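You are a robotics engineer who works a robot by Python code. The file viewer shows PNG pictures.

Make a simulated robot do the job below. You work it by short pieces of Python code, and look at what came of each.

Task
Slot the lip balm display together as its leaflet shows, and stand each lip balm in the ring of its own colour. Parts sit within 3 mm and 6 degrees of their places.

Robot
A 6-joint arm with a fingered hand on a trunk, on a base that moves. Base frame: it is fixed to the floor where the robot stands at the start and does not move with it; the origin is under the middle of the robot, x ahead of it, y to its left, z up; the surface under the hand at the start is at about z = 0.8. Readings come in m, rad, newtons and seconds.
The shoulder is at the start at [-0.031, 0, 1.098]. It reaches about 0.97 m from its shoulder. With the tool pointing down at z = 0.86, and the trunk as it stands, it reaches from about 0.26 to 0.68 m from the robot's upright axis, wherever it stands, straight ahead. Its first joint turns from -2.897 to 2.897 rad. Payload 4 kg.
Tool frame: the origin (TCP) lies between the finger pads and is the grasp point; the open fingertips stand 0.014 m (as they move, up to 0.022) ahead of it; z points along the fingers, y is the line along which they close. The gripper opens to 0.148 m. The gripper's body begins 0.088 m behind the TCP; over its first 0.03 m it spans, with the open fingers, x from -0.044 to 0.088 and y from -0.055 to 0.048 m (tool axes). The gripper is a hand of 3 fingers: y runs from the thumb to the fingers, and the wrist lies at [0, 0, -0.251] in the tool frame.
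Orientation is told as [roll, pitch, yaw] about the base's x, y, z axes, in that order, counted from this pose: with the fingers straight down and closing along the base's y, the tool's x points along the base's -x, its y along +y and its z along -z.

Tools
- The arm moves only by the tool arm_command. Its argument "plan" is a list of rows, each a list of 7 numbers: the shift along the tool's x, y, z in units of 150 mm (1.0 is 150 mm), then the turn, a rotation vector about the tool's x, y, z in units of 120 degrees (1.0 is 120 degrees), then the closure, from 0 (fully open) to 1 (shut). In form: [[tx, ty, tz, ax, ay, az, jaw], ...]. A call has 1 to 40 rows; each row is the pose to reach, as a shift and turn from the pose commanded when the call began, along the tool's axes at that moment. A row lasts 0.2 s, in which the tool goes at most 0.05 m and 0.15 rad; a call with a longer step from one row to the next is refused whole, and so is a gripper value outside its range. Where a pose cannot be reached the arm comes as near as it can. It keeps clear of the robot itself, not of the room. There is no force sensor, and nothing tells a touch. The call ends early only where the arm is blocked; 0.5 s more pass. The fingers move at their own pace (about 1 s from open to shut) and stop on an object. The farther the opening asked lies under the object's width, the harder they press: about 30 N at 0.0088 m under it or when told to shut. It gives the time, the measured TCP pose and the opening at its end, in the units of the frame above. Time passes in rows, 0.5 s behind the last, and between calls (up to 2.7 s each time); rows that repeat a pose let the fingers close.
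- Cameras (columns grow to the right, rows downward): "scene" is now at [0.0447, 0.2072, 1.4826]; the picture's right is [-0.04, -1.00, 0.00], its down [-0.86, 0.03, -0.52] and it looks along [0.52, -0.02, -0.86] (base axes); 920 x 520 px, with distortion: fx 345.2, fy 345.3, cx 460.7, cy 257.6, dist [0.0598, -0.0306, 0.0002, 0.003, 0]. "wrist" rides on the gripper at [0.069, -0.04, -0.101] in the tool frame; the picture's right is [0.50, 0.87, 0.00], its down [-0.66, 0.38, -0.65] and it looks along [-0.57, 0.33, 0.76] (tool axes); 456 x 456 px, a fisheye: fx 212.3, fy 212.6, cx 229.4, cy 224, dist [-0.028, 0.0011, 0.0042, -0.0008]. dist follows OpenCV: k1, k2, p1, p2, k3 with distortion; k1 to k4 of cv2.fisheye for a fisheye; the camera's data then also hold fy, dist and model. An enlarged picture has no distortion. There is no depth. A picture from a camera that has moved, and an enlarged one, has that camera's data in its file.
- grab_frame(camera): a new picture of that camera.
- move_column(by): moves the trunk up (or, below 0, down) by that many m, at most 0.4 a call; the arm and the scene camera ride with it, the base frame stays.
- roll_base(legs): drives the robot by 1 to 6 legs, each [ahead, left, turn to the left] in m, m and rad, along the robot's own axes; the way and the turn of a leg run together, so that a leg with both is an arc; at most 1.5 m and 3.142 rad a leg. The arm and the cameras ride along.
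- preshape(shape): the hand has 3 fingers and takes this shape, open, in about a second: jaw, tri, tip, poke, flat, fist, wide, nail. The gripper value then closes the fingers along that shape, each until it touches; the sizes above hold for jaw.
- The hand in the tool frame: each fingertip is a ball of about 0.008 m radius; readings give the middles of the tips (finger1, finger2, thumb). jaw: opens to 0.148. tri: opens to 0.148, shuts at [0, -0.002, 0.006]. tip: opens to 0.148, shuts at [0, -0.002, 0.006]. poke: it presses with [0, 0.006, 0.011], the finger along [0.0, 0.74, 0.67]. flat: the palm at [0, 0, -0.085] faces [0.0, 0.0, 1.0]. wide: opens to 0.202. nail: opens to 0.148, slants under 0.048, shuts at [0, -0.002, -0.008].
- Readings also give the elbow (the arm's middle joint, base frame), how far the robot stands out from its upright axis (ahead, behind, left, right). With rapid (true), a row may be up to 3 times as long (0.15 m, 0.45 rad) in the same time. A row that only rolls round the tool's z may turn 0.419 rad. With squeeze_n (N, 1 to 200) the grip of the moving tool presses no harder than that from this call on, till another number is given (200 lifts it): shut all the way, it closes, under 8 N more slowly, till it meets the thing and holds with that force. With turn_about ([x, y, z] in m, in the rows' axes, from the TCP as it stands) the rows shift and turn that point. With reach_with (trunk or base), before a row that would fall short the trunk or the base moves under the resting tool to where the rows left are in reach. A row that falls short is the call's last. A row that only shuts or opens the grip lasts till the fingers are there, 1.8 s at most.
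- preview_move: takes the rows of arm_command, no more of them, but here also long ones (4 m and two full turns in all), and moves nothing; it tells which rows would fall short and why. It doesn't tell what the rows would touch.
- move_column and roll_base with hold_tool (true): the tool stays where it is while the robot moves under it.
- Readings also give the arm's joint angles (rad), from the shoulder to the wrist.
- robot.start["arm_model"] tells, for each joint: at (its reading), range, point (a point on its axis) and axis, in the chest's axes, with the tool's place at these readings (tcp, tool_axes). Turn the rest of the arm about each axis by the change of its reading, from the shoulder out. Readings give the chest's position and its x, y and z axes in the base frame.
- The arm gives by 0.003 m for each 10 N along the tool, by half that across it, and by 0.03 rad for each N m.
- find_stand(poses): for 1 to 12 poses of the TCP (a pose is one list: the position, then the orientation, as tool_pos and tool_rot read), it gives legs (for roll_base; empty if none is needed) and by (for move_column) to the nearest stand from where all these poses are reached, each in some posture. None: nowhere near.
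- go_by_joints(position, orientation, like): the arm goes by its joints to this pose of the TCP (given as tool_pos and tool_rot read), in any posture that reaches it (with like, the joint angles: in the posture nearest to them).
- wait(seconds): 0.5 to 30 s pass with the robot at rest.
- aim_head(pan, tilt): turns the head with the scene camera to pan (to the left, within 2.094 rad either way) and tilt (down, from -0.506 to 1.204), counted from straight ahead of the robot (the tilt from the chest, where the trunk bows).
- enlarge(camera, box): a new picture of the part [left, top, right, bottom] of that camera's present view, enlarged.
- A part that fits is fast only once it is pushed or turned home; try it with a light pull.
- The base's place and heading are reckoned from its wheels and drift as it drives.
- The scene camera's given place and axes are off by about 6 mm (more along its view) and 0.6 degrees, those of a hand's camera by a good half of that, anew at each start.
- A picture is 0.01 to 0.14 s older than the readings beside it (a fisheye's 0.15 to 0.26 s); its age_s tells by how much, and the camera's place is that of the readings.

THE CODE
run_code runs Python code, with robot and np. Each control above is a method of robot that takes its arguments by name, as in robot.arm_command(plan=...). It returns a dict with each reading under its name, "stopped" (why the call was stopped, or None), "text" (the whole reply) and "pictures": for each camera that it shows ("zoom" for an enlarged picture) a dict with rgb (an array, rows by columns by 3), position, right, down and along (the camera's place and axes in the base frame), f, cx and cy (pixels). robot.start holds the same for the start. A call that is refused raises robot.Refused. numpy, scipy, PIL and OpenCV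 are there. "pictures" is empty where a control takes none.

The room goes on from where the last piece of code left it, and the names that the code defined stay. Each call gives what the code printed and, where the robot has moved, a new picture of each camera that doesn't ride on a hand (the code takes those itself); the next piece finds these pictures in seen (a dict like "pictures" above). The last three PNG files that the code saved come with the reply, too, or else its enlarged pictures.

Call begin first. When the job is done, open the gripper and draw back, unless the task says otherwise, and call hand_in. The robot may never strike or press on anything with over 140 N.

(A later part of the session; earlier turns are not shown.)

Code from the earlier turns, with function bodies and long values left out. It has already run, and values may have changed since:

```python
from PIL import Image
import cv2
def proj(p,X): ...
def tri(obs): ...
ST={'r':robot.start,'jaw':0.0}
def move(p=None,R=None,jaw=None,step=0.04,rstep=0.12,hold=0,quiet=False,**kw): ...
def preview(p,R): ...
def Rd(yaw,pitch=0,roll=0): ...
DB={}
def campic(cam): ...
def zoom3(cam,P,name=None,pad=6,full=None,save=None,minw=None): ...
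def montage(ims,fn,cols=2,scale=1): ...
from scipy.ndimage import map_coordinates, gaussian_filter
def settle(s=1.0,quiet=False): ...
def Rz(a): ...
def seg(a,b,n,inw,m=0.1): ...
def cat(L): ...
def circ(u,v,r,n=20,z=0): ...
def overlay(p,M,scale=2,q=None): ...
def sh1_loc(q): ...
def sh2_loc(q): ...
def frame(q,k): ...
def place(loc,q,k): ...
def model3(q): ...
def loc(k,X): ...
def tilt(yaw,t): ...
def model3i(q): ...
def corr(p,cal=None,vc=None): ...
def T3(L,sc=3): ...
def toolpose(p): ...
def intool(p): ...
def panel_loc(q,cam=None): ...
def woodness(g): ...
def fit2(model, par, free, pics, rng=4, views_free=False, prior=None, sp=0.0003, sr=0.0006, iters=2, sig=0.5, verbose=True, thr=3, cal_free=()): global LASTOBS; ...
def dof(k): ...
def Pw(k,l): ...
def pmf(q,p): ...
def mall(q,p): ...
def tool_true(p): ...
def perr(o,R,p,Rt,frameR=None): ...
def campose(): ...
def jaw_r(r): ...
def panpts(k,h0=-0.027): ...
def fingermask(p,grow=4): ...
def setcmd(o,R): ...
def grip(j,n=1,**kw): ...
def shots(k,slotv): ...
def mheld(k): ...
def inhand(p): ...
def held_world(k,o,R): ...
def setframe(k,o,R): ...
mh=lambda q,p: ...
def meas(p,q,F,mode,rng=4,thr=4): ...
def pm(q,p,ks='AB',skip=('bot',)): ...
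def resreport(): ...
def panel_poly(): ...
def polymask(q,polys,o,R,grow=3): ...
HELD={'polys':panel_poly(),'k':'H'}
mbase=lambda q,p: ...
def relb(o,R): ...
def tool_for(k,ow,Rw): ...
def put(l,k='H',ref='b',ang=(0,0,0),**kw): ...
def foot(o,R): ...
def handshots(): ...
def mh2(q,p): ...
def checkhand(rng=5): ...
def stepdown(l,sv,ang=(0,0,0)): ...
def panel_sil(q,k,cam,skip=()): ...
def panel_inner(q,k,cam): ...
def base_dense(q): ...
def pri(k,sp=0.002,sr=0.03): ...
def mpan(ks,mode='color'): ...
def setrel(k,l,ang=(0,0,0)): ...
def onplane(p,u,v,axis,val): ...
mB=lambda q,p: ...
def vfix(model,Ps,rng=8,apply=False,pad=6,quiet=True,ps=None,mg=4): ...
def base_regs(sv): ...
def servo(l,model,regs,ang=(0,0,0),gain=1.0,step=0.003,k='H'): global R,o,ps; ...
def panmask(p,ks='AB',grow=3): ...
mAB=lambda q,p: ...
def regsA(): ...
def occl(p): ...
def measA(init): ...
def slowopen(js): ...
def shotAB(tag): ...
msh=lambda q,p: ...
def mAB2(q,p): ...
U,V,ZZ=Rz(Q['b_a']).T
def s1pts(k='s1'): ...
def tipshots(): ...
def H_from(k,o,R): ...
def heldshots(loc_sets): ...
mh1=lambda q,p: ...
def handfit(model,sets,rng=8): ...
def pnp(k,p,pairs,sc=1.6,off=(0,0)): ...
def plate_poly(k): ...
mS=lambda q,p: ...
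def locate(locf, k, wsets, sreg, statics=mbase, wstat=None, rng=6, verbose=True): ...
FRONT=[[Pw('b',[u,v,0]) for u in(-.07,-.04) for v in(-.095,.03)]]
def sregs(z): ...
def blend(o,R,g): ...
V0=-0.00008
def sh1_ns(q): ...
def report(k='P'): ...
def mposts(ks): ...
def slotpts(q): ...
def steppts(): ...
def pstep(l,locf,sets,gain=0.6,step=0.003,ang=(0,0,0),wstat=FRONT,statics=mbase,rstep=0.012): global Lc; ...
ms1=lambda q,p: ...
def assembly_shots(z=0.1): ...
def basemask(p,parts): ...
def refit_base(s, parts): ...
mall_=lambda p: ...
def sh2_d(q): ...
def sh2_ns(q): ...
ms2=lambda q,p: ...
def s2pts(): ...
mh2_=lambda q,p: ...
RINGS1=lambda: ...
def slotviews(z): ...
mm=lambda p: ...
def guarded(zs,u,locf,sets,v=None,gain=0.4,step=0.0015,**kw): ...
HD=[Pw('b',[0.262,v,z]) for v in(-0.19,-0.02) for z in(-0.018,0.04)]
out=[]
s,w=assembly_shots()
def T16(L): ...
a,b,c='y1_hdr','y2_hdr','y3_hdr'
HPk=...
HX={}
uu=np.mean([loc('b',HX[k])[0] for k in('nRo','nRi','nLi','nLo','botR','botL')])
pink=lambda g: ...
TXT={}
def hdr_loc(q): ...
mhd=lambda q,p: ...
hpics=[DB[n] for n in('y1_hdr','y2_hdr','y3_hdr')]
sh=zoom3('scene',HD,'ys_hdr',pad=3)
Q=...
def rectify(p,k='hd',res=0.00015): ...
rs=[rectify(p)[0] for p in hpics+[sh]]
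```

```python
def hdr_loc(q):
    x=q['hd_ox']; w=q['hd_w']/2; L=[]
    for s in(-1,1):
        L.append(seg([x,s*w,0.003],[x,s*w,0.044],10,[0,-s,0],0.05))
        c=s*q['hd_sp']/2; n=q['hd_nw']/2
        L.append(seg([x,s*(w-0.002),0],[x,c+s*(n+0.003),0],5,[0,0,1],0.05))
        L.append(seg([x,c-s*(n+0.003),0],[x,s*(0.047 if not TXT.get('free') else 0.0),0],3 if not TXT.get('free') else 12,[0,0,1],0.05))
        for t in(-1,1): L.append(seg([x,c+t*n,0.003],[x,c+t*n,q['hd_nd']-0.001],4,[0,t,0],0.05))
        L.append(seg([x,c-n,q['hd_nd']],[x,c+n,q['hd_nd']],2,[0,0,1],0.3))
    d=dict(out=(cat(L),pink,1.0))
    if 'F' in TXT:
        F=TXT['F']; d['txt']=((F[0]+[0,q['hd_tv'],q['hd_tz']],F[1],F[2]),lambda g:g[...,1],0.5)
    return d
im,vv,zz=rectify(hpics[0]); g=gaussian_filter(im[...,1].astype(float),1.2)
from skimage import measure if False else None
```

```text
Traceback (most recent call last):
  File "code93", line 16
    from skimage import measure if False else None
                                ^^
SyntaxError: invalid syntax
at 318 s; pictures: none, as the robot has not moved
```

```python
def hdr_loc(q):
    x=q['hd_ox']; w=q['hd_w']/2; L=[]
    for s in(-1,1):
        L.append(seg([x,s*w,0.003],[x,s*w,0.044],10,[0,-s,0],0.05))
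        c=s*q['hd_sp']/2; n=q['hd_nw']/2
        L.append(seg([x,s*(w-0.002),0],[x,c+s*(n+0.003),0],5,[0,0,1],0.05))
        L.append(seg([x,c-s*(n+0.003),0],[x,s*(0.047 if not TXT.get('free') else 0.0),0],3 if not TXT.get('free') else 12,[0,0,1],0.05))
        for t in(-1,1): L.append(seg([x,c+t*n,0.003],[x,c+t*n,q['hd_nd']-0.001],4,[0,t,0],0.05))
        L.append(seg([x,c-n,q['hd_nd']],[x,c+n,q['hd_nd']],2,[0,0,1],0.3))
    d=dict(out=(cat(L),pink,1.0))
    if 'F' in TXT:
        F=TXT['F']; d['txt']=((F[0]+[0,q['hd_tv'],q['hd_tz']],F[1],F[2]),lambda g:g[...,1],0.5)
    return d
im,vv,zz=rectify(hpics[0]); g=gaussian_filter(im[...,1].astype(float),1.2)
roi=(np.abs(vv)[None]<0.051)&(zz[:,None]>0.0375)&(zz[:,None]<0.056)
th=(np.percentile(g[roi],10)+np.percentile(g[roi],92))/2
bw=((g>th)&roi).astype(np.uint8)
cs,_=cv2.findContours(bw,cv2.RETR_LIST,cv2.CHAIN_APPROX_NONE)
gy,gx=np.gradient(g); X=[];T=[];N=[]
for c in cs:
    c=c[:,0]
    if len(c)<60: continue
    for i in range(0,len(c),9):
        a_,b_=c[(i-6)%len(c)],c[(i+6)%len(c)]
        if np.linalg.norm(a_-b_)<11.3: continue
        x_,y_=c[i]; n=np.array([gx[y_,x_],gy[y_,x_]]); m=np.linalg.norm(n); n/=m
        if map_coordinates(g,[[y_+7*n[1]],[x_+7*n[0]]],order=1)[0]<th or map_coordinates(g,[[y_-9*n[1]],[x_-9*n[0]]],order=1)[0]>th: continue
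        pt=np.array([x_,y_])-n*(g[y_,x_]-th)/m
        X.append([-0.002,vv[0]-pt[0]*0.00015,zz[0]-pt[1]*0.00015]); N.append([0,-n[0],-n[1]]); T.append([0,n[1],-n[0]])
TXT['F']=(np.array(X),np.array(T),np.array(N)); print(len(X))
Q.update(hd_ox=-0.002,hd_tv=0.,hd_tz=0.)
Q=fit2(mhd,Q,dof('hd')+['hd_w','hd_nd','hd_sp','hd_nw','hd_ox','hd_tv','hd_tz'],hpics+[sh],rng=2.5,iters=3,views_free='wrist',sp=0.001,sr=0.001,prior=pri('hd',.003,.03)); print(relb(*frame(Q,'hd'))); resreport()
GHd=np.array([0.003,0,0.036+0.0058]); RH=Rd(np.degrees(Q['hd_a'])-90)
preview(Pw('hd',GHd),RH)
move(Pw('hd',GHd+[-0.04,0,0.10]),RH,jaw=0.72,quiet=True)
move(Pw('hd',GHd+[0,0,0.055]),RH,step=0.015,quiet=True); settle(0.7,True)
hdpts=lambda k='hd':[Pw(k,[0,v,z]) for v in(-.08,.08) for z in(0,.06)]
ps,o,R=vfix(mhd,[hdpts()],rng=5); resreport()
montage([overlay(ps[0],mhd(Q,0))],'a.png',1,1)
```

```text
293
n 1384 med|r| 0.141 rms 0.197 per pic [(347, 0.15), (343, 0.14), (346, 0.12), (348, 0.15)]
hd_x=633.08(0.35)  hd_y=165.69(0.05)  hd_z=803.35(0.40)  hd_a=13.95d(0.06)  hd_rx=0.07d(0.07)  hd_ry=0.02d(0.14)  hd_w=160.30(0.10)  hd_nd=11.73(0.12)  hd_sp=121.42(0.09)  hd_nw=5.62(0.06)  hd_ox=-1.68(0.09)  hd_tv=0.02(0.06)  hd_tz=0.58(0.12)
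(array([ 254.88, -105.42,  -15.17]), array([ 0.07,  0.02, -0.09]))
633 hd.out:54:-0.0 hd.txt:293:0.0
780 hd.out:50:0.1 hd.txt:293:-0.0
793 hd.out:53:-0.0 hd.txt:293:0.0
2067 hd.out:55:-0.1 hd.txt:293:-0.0
every row is in reach
fingertips at the last pose, as now bent (base frame): [[0.659, 0.246, 0.84], [0.693, 0.108, 0.84], [0.557, 0.147, 0.839]]
fix n 306 med 0.19 vision-cmd mm [1.17 0.2  1.37] deg [-0.06 -0.06  0.3 ] | corr [ 1.13 -0.3   0.32] [ 0.03  0.05 -0.03]
426 hd.out:39:-0.0 hd.txt:267:0.1
at 323 s; pictures: scene, a.png
```

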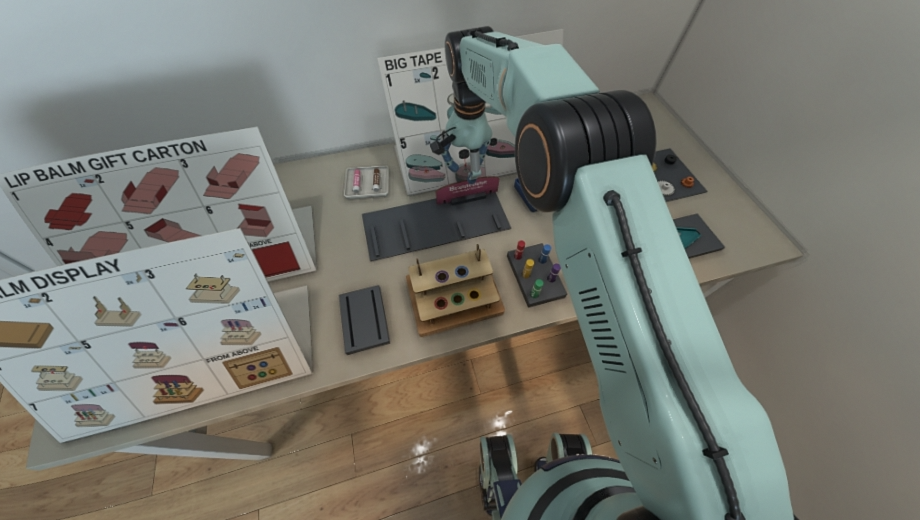

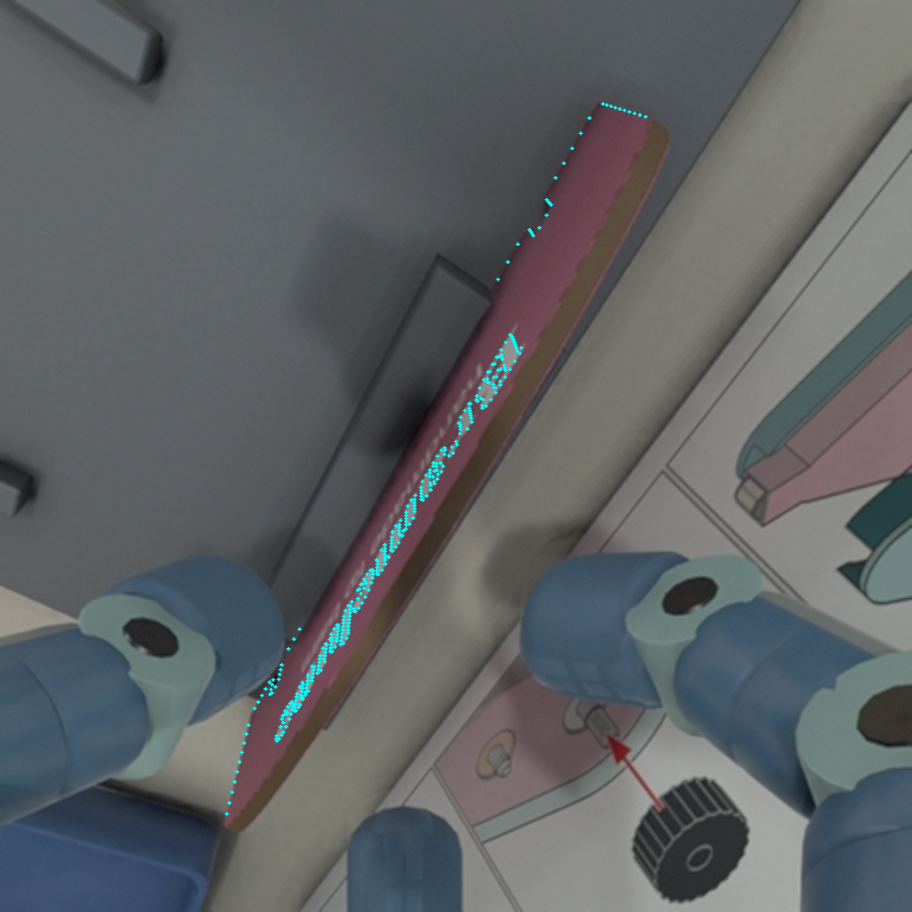

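```python
blend(o,R,0.7)
move(Pw('hd',GHd+[0,0,0.012]),RH,step=0.012,quiet=True); settle(0.7,True)
ps,o,R=vfix(mhd,[hdpts()],rng=5); blend(o,R,0.5)
move(Pw('hd',GHd),RH,step=0.005,quiet=True); settle(0.7,True)
ps,o,R=vfix(mhd,[hdpts()],rng=5); print(loc('hd',o)*1000)
if abs(loc('hd',o)[0]-GHd[0])>0.0007:
    blend(o,R,0.8); move(Pw('hd',GHd),RH,step=0.005,quiet=True); settle(0.7,True)
    ps,o,R=vfix(mhd,[hdpts()],rng=5); print(loc('hd',o)*1000)
H_from('hd',o,R)
grip(0.88,squeeze_n=5); grip(1.0,n=2,squeeze_n=5); grip(1.0,squeeze_n=15)
mhh=lambda q,p:place(hdr_loc,q,'H')
LHsets=[[[0,v,z] for v in(-.08,.08) for z in(0,.06)],[[0,v,z] for v in(0.01,.082) for z in(0,.06)]]
hp=handfit(mhh,LHsets,6)
montage([overlay(p,mhh(Q,0)) for p in hp],'a.png',2,0.8)
```

```text
fix n 324 med 0.18 vision-cmd mm [ 0.64  0.09 -0.78] deg [-0.06 -0.02 -0.18] | corr [-0.24 -0.5   0.18] [ 0.01  0.04 -0.01]
fix n 330 med 0.18 vision-cmd mm [-0.62  0.52  0.08] deg [-0.1  -0.01 -0.19] | corr [2.34 1.11 0.11] [ 0.06  0.   -0.03]
[ 2.3786  0.5203 41.8783]
jaw 0.88 gap 0.0189 [[13.5, 8.7, 6.2], [-15.6, 9.5, 4.9], [-0.2, -16.3, 5.7]] [0.6342, 0.1668, 0.8454]
jaw 1.0 gap 0.0058 [[7.3, 6.0, 3.8], [-6.4, 4.8, 4.8], [-0.6, -12.1, 5.5]] [0.6342, 0.1668, 0.8453]
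jaw 1.0 gap 0.0052 [[5.9, 4.0, 4.3], [-4.7, 4.2, 5.2], [0.3, -11.0, 4.9]] [0.6343, 0.1668, 0.8453]
n 510 med|r| 0.196 rms 0.339 per pic [(313, 0.2), (197, 0.19)]
H_x=0.19(0.03)  H_y=-2.07(0.04)  H_z=-40.53(0.10)  H_a=89.87d(0.03)  H_rx=0.03d(0.06)  H_ry=-3.13d(0.05)
at 332 s; pictures: scene, a.png
```

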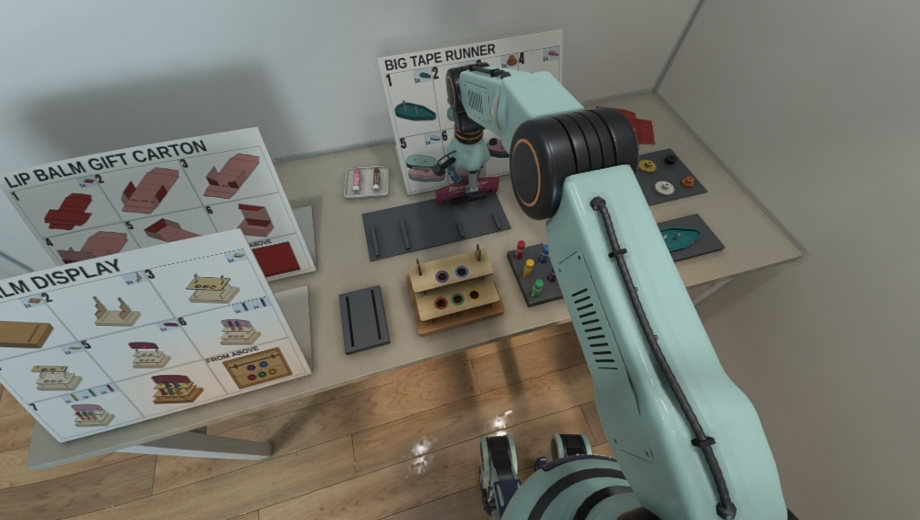

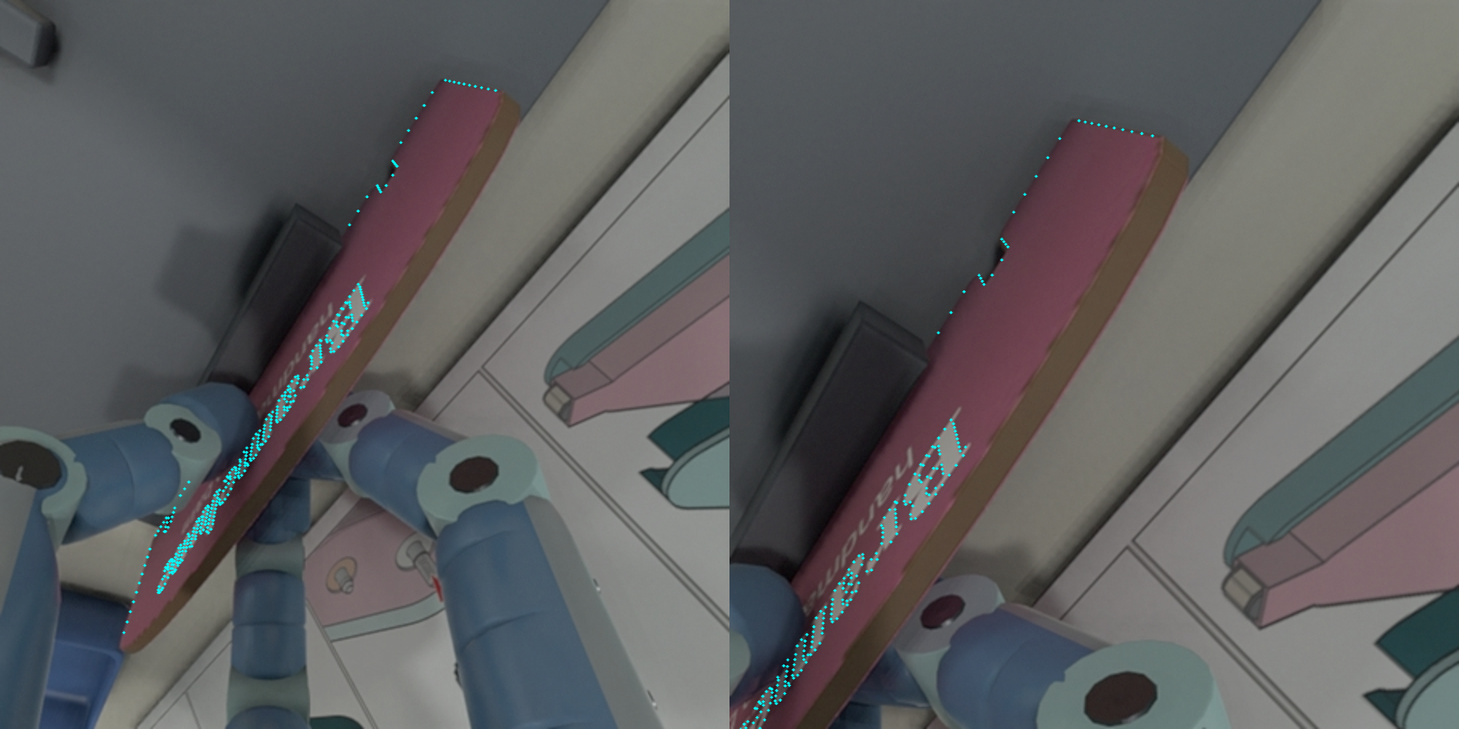

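```python
move(ST['cp']+[0,0,0.02]+0.0005*U,step=0.004,quiet=True)
move(ST['cp']+[0,0,0.02],step=0.01,quiet=True); r=settle(1.0,True); print(r['fingertips'])
TXT['free']=True
hp=handfit(mhh,LHsets,6)
def hdr_poly():
    P=[(-.08,0),(-.08,.047),(-.065,.056),(-.03,.063),(0,.064),(.03,.063),(.065,.056),(.08,.047),(.08,0)]
    return [np.array([[x,v,z] for v,z in P]) for x in(-.002,0,.002)]
HELD.update(polys=hdr_poly(),k='H')
put([0.23,-0.1,0.125],step=0.02)
put([0.0353,V0,0.125],step=0.02)
put([0.0353,V0,0.106],step=0.006); settle(0.8,True)
hp=handfit(mhh,LHsets,6)
def sregs(z): return [[Pw('b',[-.06,v,0.03]) for v in(-.085,.085)]+[Pw('b',[0.036,v,z+0.06]) for v in(-.082,.082)]]
Image.fromarray(overlay(zoom3('scene',sregs(0.106)[0]),{},1)).save('a.png')
Image.fromarray(overlay(dict(campic('wrist'),cam='wrist',t=-1),{},2)).save('b.png')
```

```text
[[0.0059, 0.004, 0.0043], [-0.0047, 0.0042, 0.0052], [0.0003, -0.011, 0.0049]]
n 523 med|r| 0.165 rms 0.298 per pic [(319, 0.17), (204, 0.17)]
H_x=0.18(0.03)  H_y=-2.27(0.04)  H_z=-40.62(0.09)  H_a=89.91d(0.03)  H_rx=0.03d(0.06)  H_ry=-2.85d(0.04)
n 529 med|r| 0.169 rms 0.312 per pic [(320, 0.17), (209, 0.16)]
H_x=0.07(0.03)  H_y=-2.13(0.04)  H_z=-40.66(0.09)  H_a=89.88d(0.03)  H_rx=0.14d(0.06)  H_ry=-2.99d(0.04)
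at 341 s; pictures: scene, a.png, b.png
```

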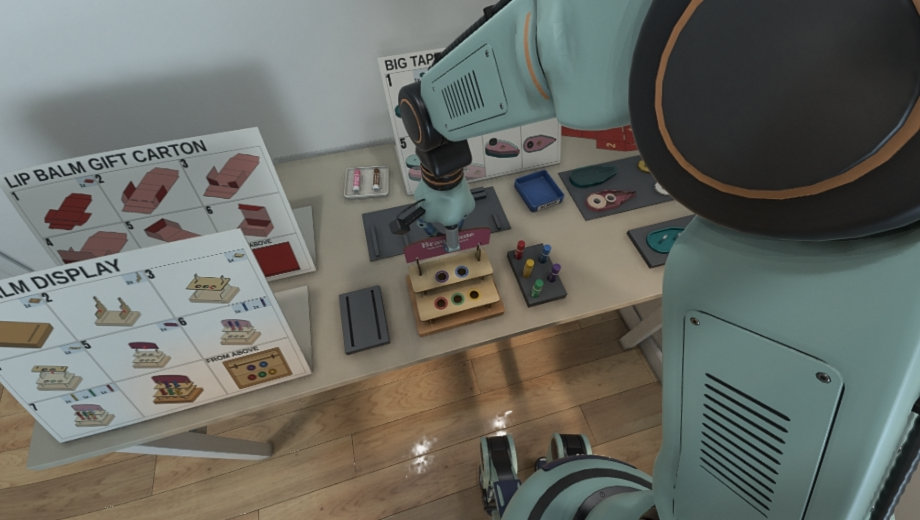

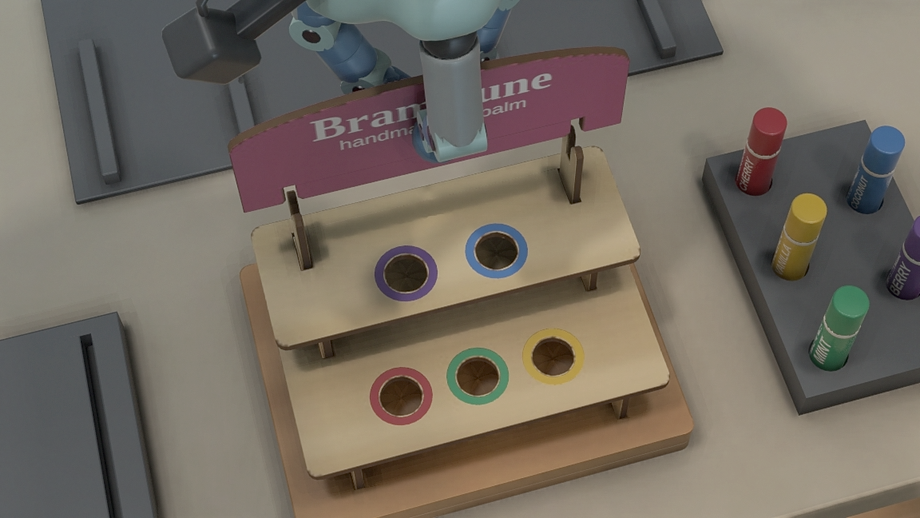

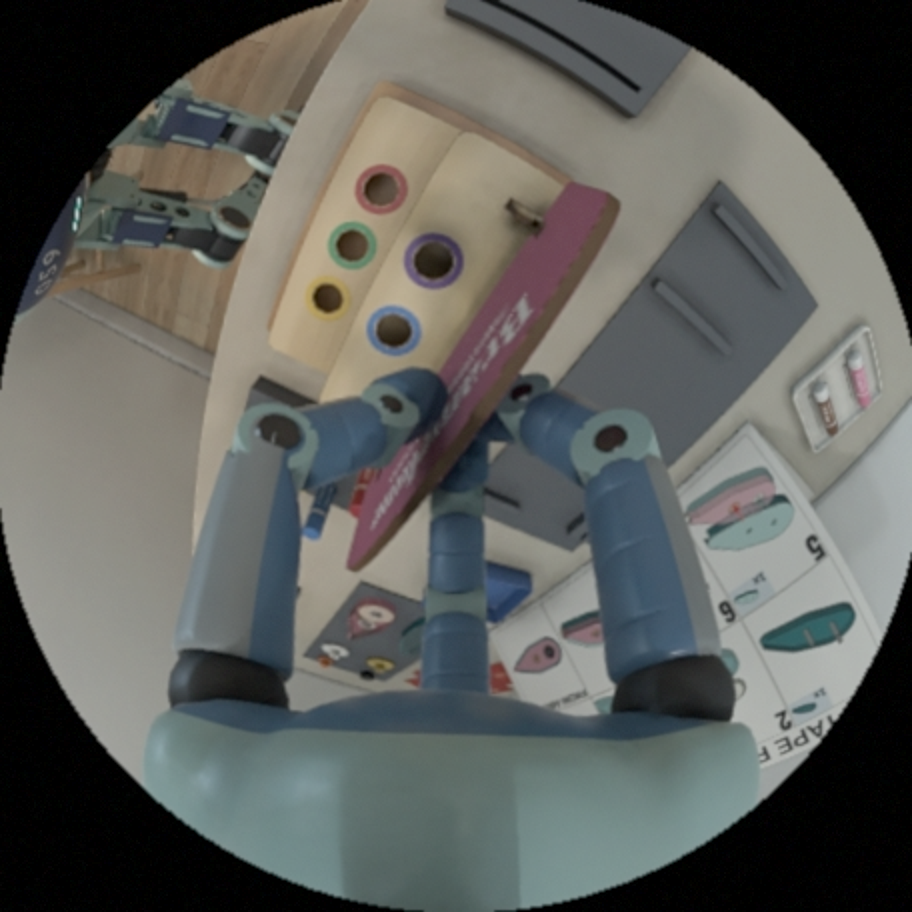

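```python
def rings1(q): return dict(rings=(cat([circ(q['s1_ru'],s*q['s1_rv'],q['rr'],32) for s in(-1,0,1)]),'ring',0.8),
     out=(cat([seg([q['s1_u0'],-.074,0],[q['s1_u0'],.074,0],16,[1,0,0],0.02)]+[seg([q['s1_u0']+.006,s*q['s1_w']/2,0],[-.035,s*q['s1_w']/2,0],6,[0,-s,0],0.02) for s in(-1,1)]),'out',0.5))
def rings2(q): return dict(rings=(cat([circ(q['s2_ru'],s*q['s2_rv'],q['rr'],32) for s in(-1,1)]),'ring',0.8),
     out=(cat([seg([q['s2_u0']+.006,s*q['s2_w']/2,0],[.01,s*q['s2_w']/2,0],6,[0,-s,0],0.02) for s in(-1,1)]),'out',0.5))
mrings=lambda q,p:{**place(rings1,q,'s1'),**place(rings2,q,'s2')}
refit_base(s,['s1','s2'])
Q=fit2(lambda q,p:{**place(rings1,q,'s1'),**place(sh2_ns,q,'s2')},Q,['s1_x','s1_y','s1_a','s2_x','s2_y','s2_a'],[s],rng=4,iters=3); print(relb(*frame(Q,'s1')),relb(*frame(Q,'s2')))
RINGS=lambda:[[Pw('s1',[-.07,v,0]) for v in(-.05,.08)]+[Pw('s2',[0,v,0]) for v in(-.035,.08)]]
def report(k='P'):
    print('    inhand',np.round([Q[k_]*1000 for k_ in dof('H')[:3]],2),np.round([np.degrees(Q[k_]) for k_ in dof('H')[3:]],2),'notch mouths',[np.round(loc('b',Pw(k,[0,sv*0.0605,0]))*1000,1).tolist() for sv in(-1,1)])
Lc=locate(hdr_loc,'P',LHsets,sregs(0.106),wstat=RINGS(),statics=mrings,rng=3); report()
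pa=zoom3('wrist',[Pw('A',l) for l in([.02,0,.03],[.05,0,.03],[.02,0,.072],[.046,0,.072])])
mm=lambda p:{**mrings(Q,p),**place(hdr_loc,Q,'P'),**mposts('AB')(Q,p)}
montage([overlay(Lc['Wb'][0],mm(Lc['Wb'][0]),2),overlay(pa,mm(pa),2)],'a.png',2,0.8); Image.fromarray(overlay(Lc['S'][0],mm(Lc['S'][0]),2)[:700,300:1500]).save('b.png')
```

```text
n 46 med|r| 0.126 rms 0.238 per pic [(46, 0.13)]
b_x=360.22(0.07)  b_y=206.05(0.08)  b_a=14.02d(0.07)
n 176 med|r| 0.141 rms 0.33 per pic [(176, 0.14)]
s1_x=382.22(0.05)  s1_y=211.84(0.07)  s1_a=14.11d(0.07)  s2_x=393.66(0.05)  s2_y=214.64(0.06)  s2_a=14.04d(0.08)
(array([22.74,  0.29, 31.3 ]), array([0. , 0. , 0.1])) (array([34.52,  0.23, 61.3 ]), array([0.  , 0.  , 0.02]))
n [320, 211, 123, 296] med 0.17 part (array([ 34.4 ,   0.34, 105.77]), array([ 0.31, -0.35,  0.1 ])) tool-cmd [-1.19  0.08 -0.23] [ 0.29 -0.17  0.11] corr [-0.3 -0.5  0.9]
    inhand [  0.06  -2.13 -40.7 ] [89.86  0.15 -3.  ] notch mouths [[34.5, -60.2, 105.4], [34.3, 60.8, 106.1]]
at 341 s; pictures: a.png, b.png
```

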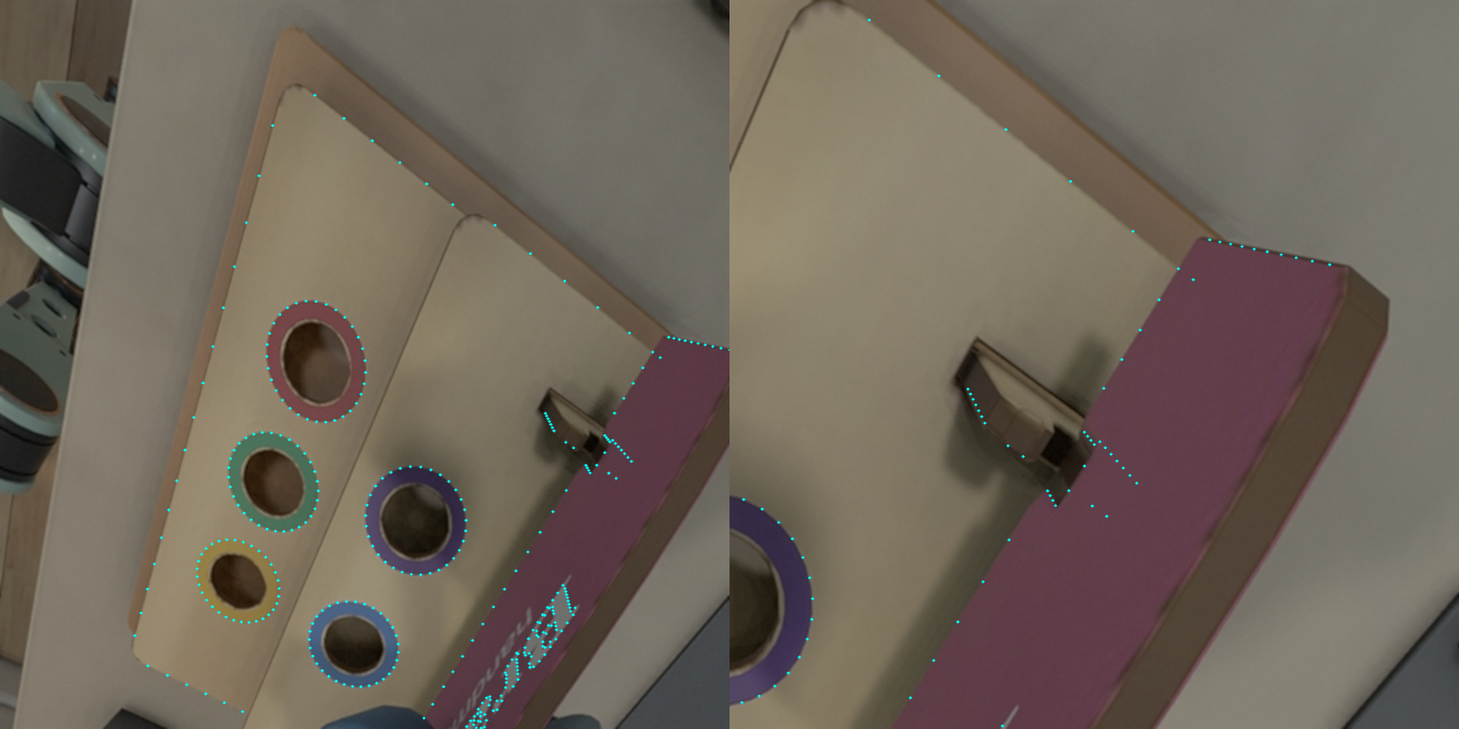

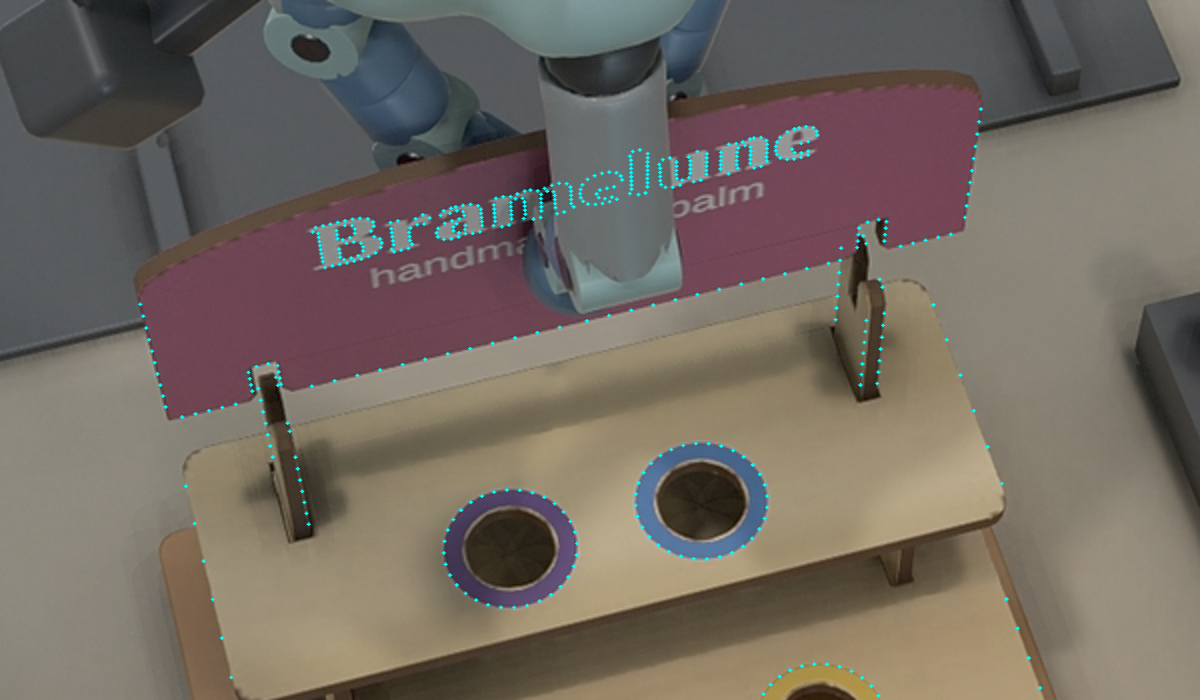

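```python
import inspect
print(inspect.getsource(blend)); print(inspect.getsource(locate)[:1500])
blend(Lc['o'],Lc['R'],0.7)
def pstep(l,locf,sets,gain=0.6,step=0.003,ang=(0,0,0),wstat=FRONT,statics=mbase,rstep=0.012,rng=3):
    global Lc
    put(l,step=step,ang=ang,rstep=rstep); settle(0.7,True)
    Lc=locate(locf,'P',sets,sregs(l[2]),wstat=wstat,statics=statics,rng=rng); report()
    blend(Lc['o'],Lc['R'],gain)
pstep([0.0349,V0,0.0995],hdr_loc,LHsets,wstat=RINGS(),statics=mrings)
```

```text
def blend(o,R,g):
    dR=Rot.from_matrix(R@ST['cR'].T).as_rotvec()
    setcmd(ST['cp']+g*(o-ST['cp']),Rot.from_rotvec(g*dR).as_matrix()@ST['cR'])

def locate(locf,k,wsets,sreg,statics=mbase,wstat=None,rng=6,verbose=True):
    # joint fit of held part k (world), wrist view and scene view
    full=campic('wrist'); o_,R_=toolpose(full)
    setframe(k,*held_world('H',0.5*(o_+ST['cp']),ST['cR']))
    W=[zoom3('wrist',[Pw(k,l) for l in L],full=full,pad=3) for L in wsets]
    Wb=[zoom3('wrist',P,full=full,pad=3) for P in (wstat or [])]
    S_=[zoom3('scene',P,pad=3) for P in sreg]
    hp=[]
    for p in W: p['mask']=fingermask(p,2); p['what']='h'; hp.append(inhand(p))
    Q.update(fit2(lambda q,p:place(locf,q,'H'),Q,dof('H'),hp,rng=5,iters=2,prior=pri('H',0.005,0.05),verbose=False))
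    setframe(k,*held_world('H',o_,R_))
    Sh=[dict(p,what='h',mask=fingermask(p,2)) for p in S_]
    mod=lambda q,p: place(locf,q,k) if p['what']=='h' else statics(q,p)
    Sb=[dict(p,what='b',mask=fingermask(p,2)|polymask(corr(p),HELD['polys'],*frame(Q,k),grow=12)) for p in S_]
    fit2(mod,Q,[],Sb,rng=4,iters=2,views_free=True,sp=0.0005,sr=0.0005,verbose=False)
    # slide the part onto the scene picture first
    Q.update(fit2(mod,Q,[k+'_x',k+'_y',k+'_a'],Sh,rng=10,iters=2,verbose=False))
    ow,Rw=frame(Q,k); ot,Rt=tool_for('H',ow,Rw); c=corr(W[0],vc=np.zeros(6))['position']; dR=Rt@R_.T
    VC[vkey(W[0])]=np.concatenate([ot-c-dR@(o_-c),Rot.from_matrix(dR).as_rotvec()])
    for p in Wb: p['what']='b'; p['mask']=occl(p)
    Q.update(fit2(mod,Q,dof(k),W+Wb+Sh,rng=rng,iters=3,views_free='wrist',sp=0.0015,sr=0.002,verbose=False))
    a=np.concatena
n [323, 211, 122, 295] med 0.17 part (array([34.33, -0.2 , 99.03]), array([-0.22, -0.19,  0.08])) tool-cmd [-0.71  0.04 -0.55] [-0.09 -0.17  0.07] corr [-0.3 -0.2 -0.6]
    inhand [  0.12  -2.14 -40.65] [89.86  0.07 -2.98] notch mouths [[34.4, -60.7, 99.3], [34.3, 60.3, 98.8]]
at 343 s; pictures: scene, 1088_zoom.png, 1089_zoom.png, 1091_zoom.png
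```

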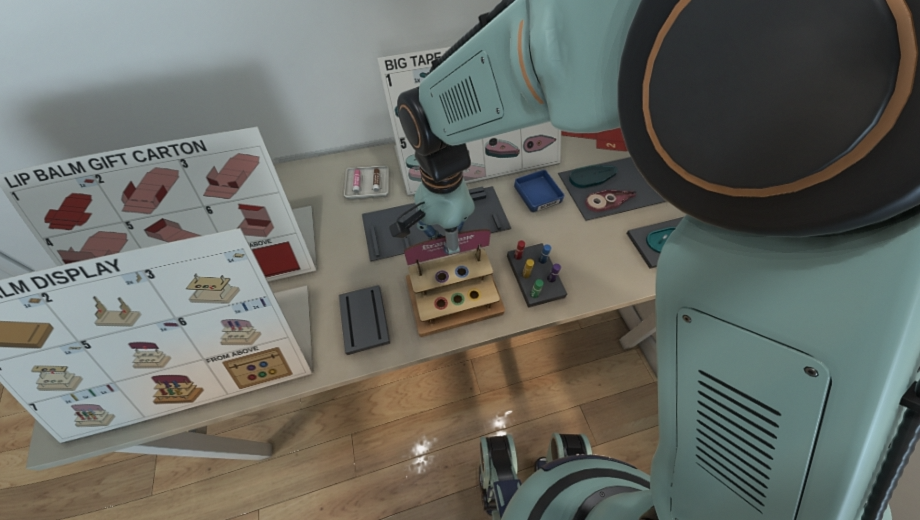

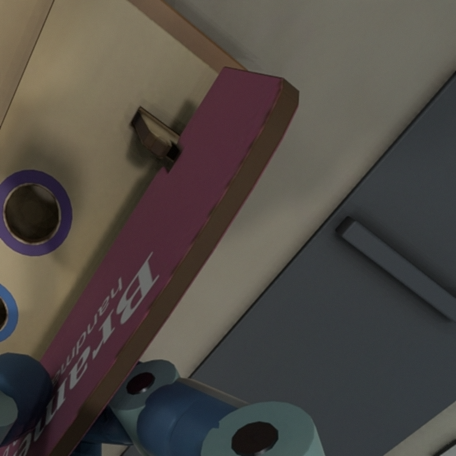

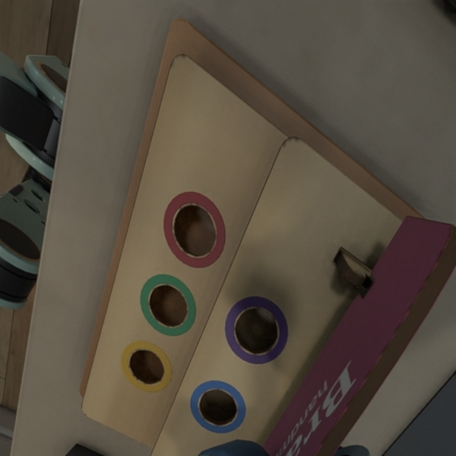

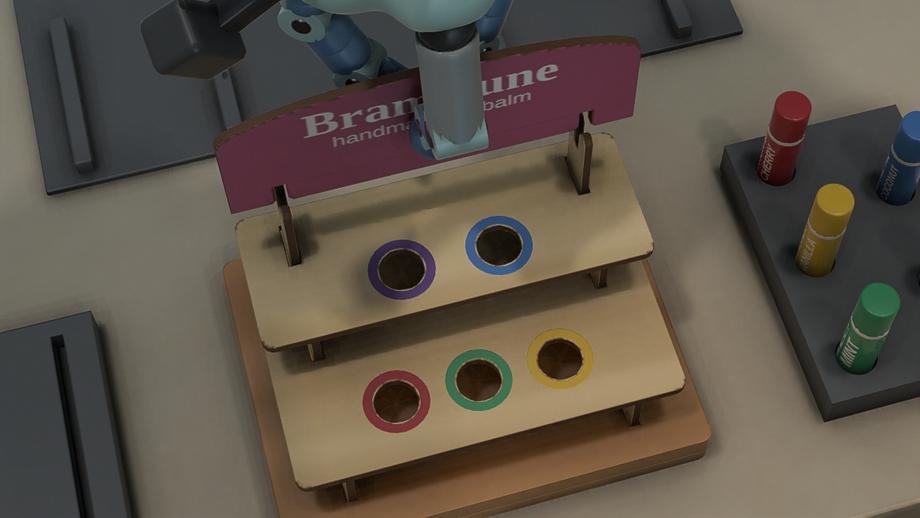

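```python
ok=guarded((0.0985,0.096,0.093,0.090),0.0349,hdr_loc,LHsets,wstat=RINGS(),statics=mrings)
print(ok)
z1=zoom3('scene',[Pw('b',[0.035+a,0.0605+b,z]) for a in(-.015,.015) for b in(-.015,.015) for z in(0.065,0.11)],pad=1)
z2=zoom3('scene',[Pw('b',[0.035+a,-0.0605+b,z]) for a in(-.015,.015) for b in(-.015,.015) for z in(0.065,0.11)],pad=1)
z3=zoom3('wrist',[Pw('b',[0.035+a,0.0605+b,z]) for a in(-.015,.015) for b in(-.015,.015) for z in(0.065,0.11)],pad=1)
montage([z1['rgb'],z2['rgb'],z3['rgb']],'m.png',3,1)
```

```text
n [317, 215, 124, 296] med 0.17 part (array([35.32, -0.48, 97.91]), array([-0.22, -0.21,  0.09])) tool-cmd [ 0.26 -0.25 -0.62] [-0.16 -0.17  0.08] corr [ 0.7 -0.3  1.6]
    inhand [  0.13  -2.12 -40.62] [89.87  0.04 -3.01] notch mouths [[35.4, -61.0, 98.1], [35.2, 60.0, 97.7]]
n [324, 208, 119, 293] med 0.18 part (array([34.89, -0.2 , 96.44]), array([-0.13,  0.09, -0.24])) tool-cmd [ 0.06 -0.04  0.38] [-0.1   0.09 -0.24] corr [-0.4  0.3  0.2]
    inhand [  0.14  -2.15 -40.59] [89.85  0.04 -3.  ] notch mouths [[34.6, -60.7, 96.6], [35.1, 60.3, 96.3]]
n [324, 208, 123, 294] med 0.18 part (array([34.9 , -0.09, 93.36]), array([-0.14,  0.07, -0.22])) tool-cmd [0.05 0.07 0.36] [-0.08  0.08 -0.22] corr [ 1.1 -0.1 -0. ]
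    inhand [  0.17  -2.16 -40.61] [89.84  0.   -2.97] notch mouths [[34.7, -60.6, 93.5], [35.1, 60.4, 93.2]]
n [318, 208, 127, 294] med 0.18 part (array([35.93,  0.77, 89.3 ]), array([-0.14,  0.14, -0.18])) tool-cmd [ 1.12  0.92 -0.71] [-0.14  0.14 -0.25] corr [ 0.2 -0.4  0.5]
    inhand [  0.13  -2.17 -40.62] [89.9   0.03 -2.95] notch mouths [[35.7, -59.7, 89.4], [36.1, 61.3, 89.2]]
True
at 349 s; pictures: scene
```

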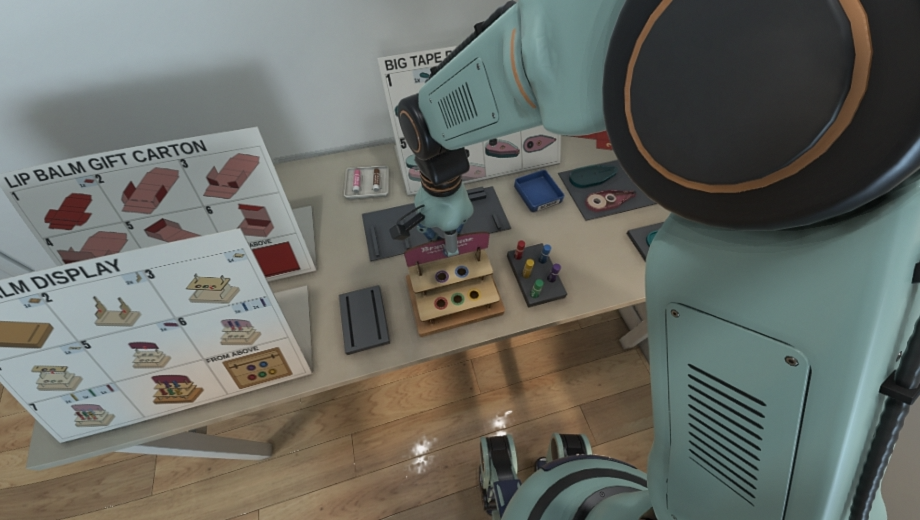

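View /tmp/m.png

```text
The path /tmp/m.png does not exist. Please provide a valid path.
```

```python
import os; print(os.getcwd())
montage([z1['rgb'],z2['rgb'],z3['rgb']],'m_hd1.png',2,1)
```

```text
/workdir/runs/start0
at 349 s; pictures: m_hd1.png
```

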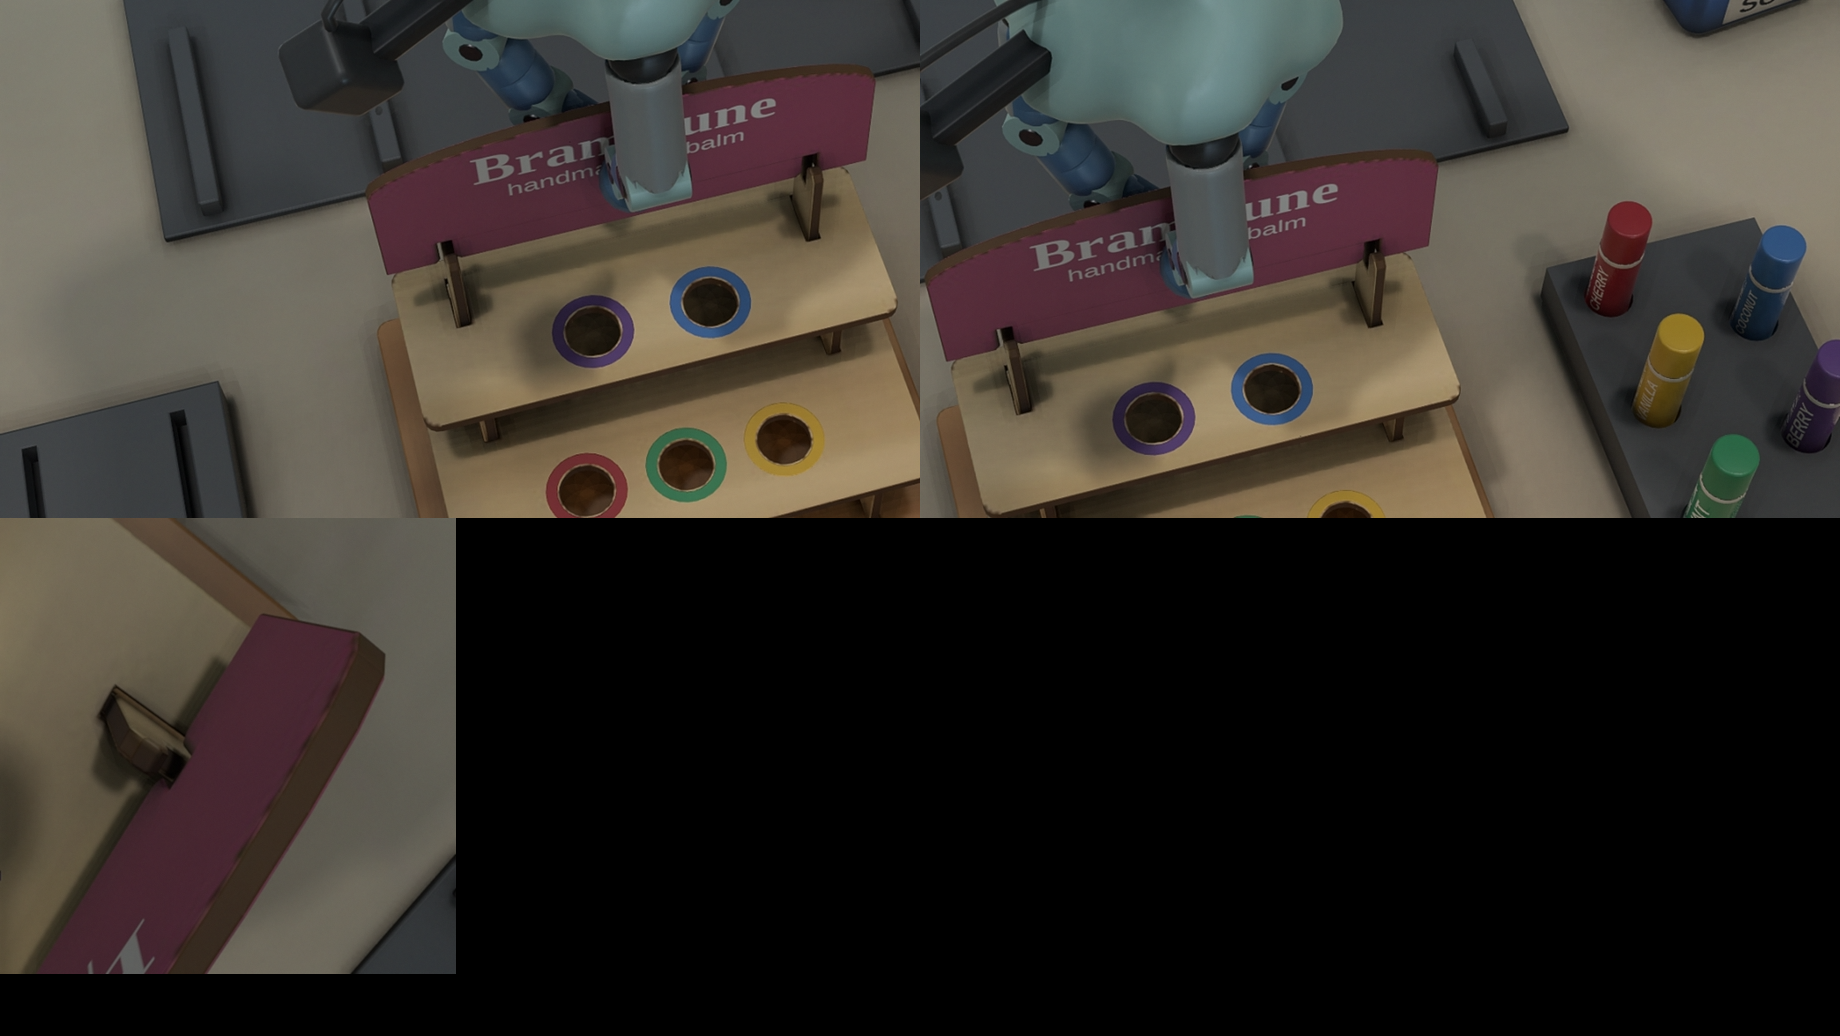

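```python
ok=guarded((0.087,0.085,0.083,0.081),0.0350,hdr_loc,LHsets,wstat=RINGS(),statics=mrings)
print(ok)
def hdshots(fn):
    z1=zoom3('scene',[Pw('b',[0.035+a,b,z]) for a in(-.015,.015) for b in(-.08,.08) for z in(0.065,0.11)],pad=1)
    z3=zoom3('wrist',[Pw('b',[0.035+a,0.0605+b,z]) for a in(-.015,.015) for b in(-.015,.015) for z in(0.065,0.11)],pad=1)
    montage([z1['rgb'],z3['rgb']],fn,2,1)
hdshots('m_hd2.png')
```

```text
n [318, 207, 128, 294] med 0.18 part (array([35.49, -0.67, 87.54]), array([-0.15,  0.16, -0.22])) tool-cmd [ 0.61 -0.49  0.49] [-0.1   0.18 -0.19] corr [-0.4 -0.3  0.5]
    inhand [  0.18  -2.18 -40.58] [89.86 -0.01 -2.96] notch mouths [[35.3, -61.2, 87.7], [35.7, 59.8, 87.4]]
n [318, 206, 125, 293] med 0.17 part (array([35.65, -0.23, 84.31]), array([0.33, 0.02, 0.29])) tool-cmd [ 0.64 -0.36 -0.65] [0.31 0.04 0.28] corr [0.3 0.4 0.5]
    inhand [  0.16  -2.16 -40.61] [89.87  0.01 -2.95] notch mouths [[36.0, -60.7, 84.0], [35.3, 60.3, 84.7]]
n [317, 203, 128, 293] med 0.18 part (array([34.49, -0.25, 83.27]), array([-0.14,  0.15, -0.21])) tool-cmd [-0.39 -0.08  0.24] [-0.11  0.15 -0.22] corr [ 0.6 -0.1 -0.7]
    inhand [  0.18  -2.2  -40.59] [89.86 -0.02 -2.94] notch mouths [[34.3, -60.7, 83.4], [34.7, 60.2, 83.1]]
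n [309, 201, 126, 284] med 0.17 part (array([34.63, -0.2 , 80.09]), array([-0.18,  0.19, -0.12])) tool-cmd [-0.26  0.02 -0.88] [-0.16  0.17 -0.22] corr [ 0.5 -0.5 -0.5]
    inhand [  0.26  -2.2  -40.55] [89.96 -0.12 -2.91] notch mouths [[34.5, -60.7, 80.3], [34.8, 60.3, 79.9]]
True
at 354 s; pictures: scene, m_hd2.png
```

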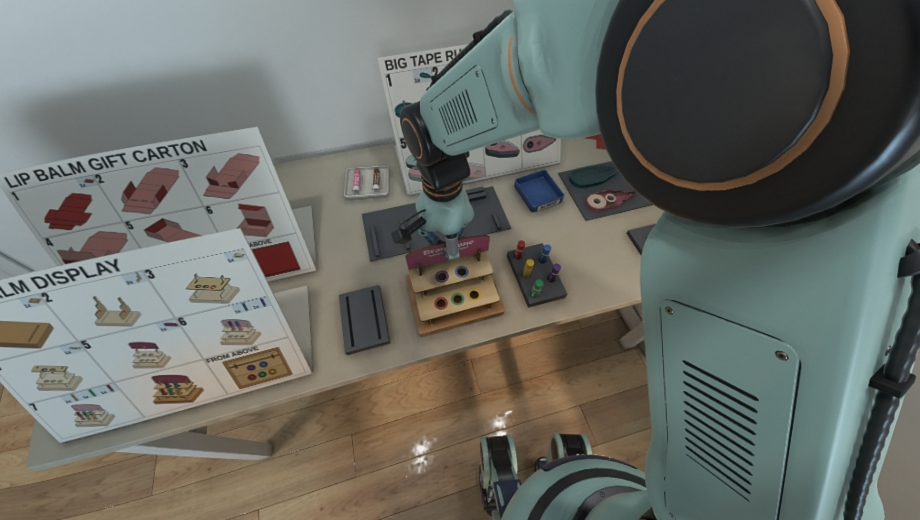

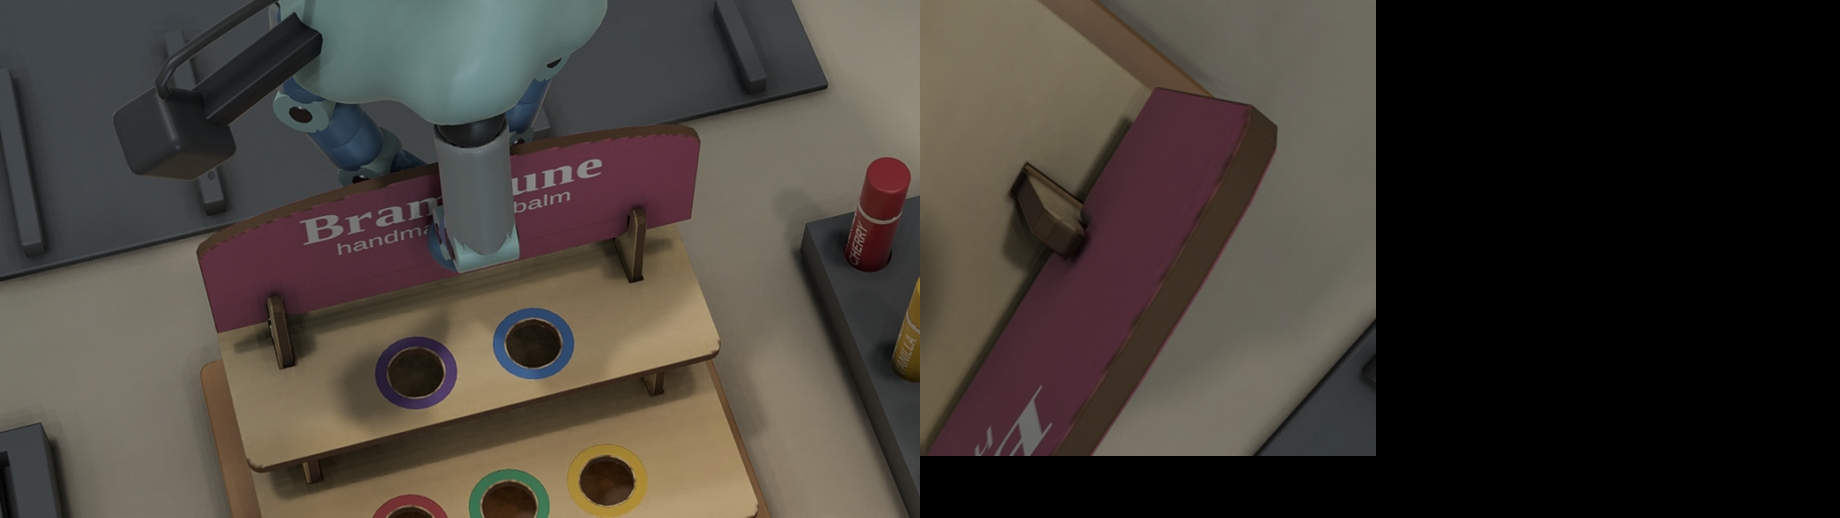

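```python
ok=guarded((0.078,0.075,0.073,0.0715),0.0347,hdr_loc,LHsets,wstat=RINGS(),statics=mrings)
print(ok)
hdshots('m_hd3.png')
```

```text
n [312, 199, 125, 285] med 0.19 part (array([34.7 , -0.56, 77.56]), array([0.35, 0.06, 0.31])) tool-cmd [ 0.06 -0.68 -0.41] [0.23 0.06 0.41] corr [ 0.8  0.5 -0.6]
    inhand [  0.22  -2.23 -40.5 ] [89.84 -0.09 -2.91] notch mouths [[35.0, -61.1, 77.2], [34.4, 59.9, 77.9]]
n [313, 199, 125, 282] med 0.17 part (array([34.55,  0.03, 75.05]), array([0.47, 0.  , 0.08])) tool-cmd [-0.2  -0.17  0.16] [0.29 0.09 0.29] corr [ 0.6  0.1 -0.2]
    inhand [  0.15  -2.13 -40.53] [89.62  0.05 -3.01] notch mouths [[34.6, -60.5, 74.5], [34.5, 60.5, 75.6]]
n [312, 198, 125, 283] med 0.18 part (array([34.68, -0.41, 73.99]), array([-0.28, -0.17,  0.17])) tool-cmd [-0.14 -0.09  1.08] [-0.22 -0.35  0.07] corr [-0.   0.4 -1. ]
    inhand [  0.25  -2.28 -40.53] [89.7  -0.07 -2.82] notch mouths [[34.9, -60.9, 74.3], [34.5, 60.1, 73.7]]
n [307, 198, 122, 280] med 0.18 part (array([34.69, -0.19, 71.86]), array([ 0.03, -0.16,  0.21])) tool-cmd [-0.15 -0.07  0.52] [-0.38 -0.2   0.13] corr [ 1.7 -0.1 -0.5]
    inhand [  0.08  -2.28 -40.54] [89.78  0.21 -2.8 ] notch mouths [[34.9, -60.7, 71.8], [34.5, 60.3, 71.9]]
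True
at 360 s; pictures: scene, m_hd3.png
```

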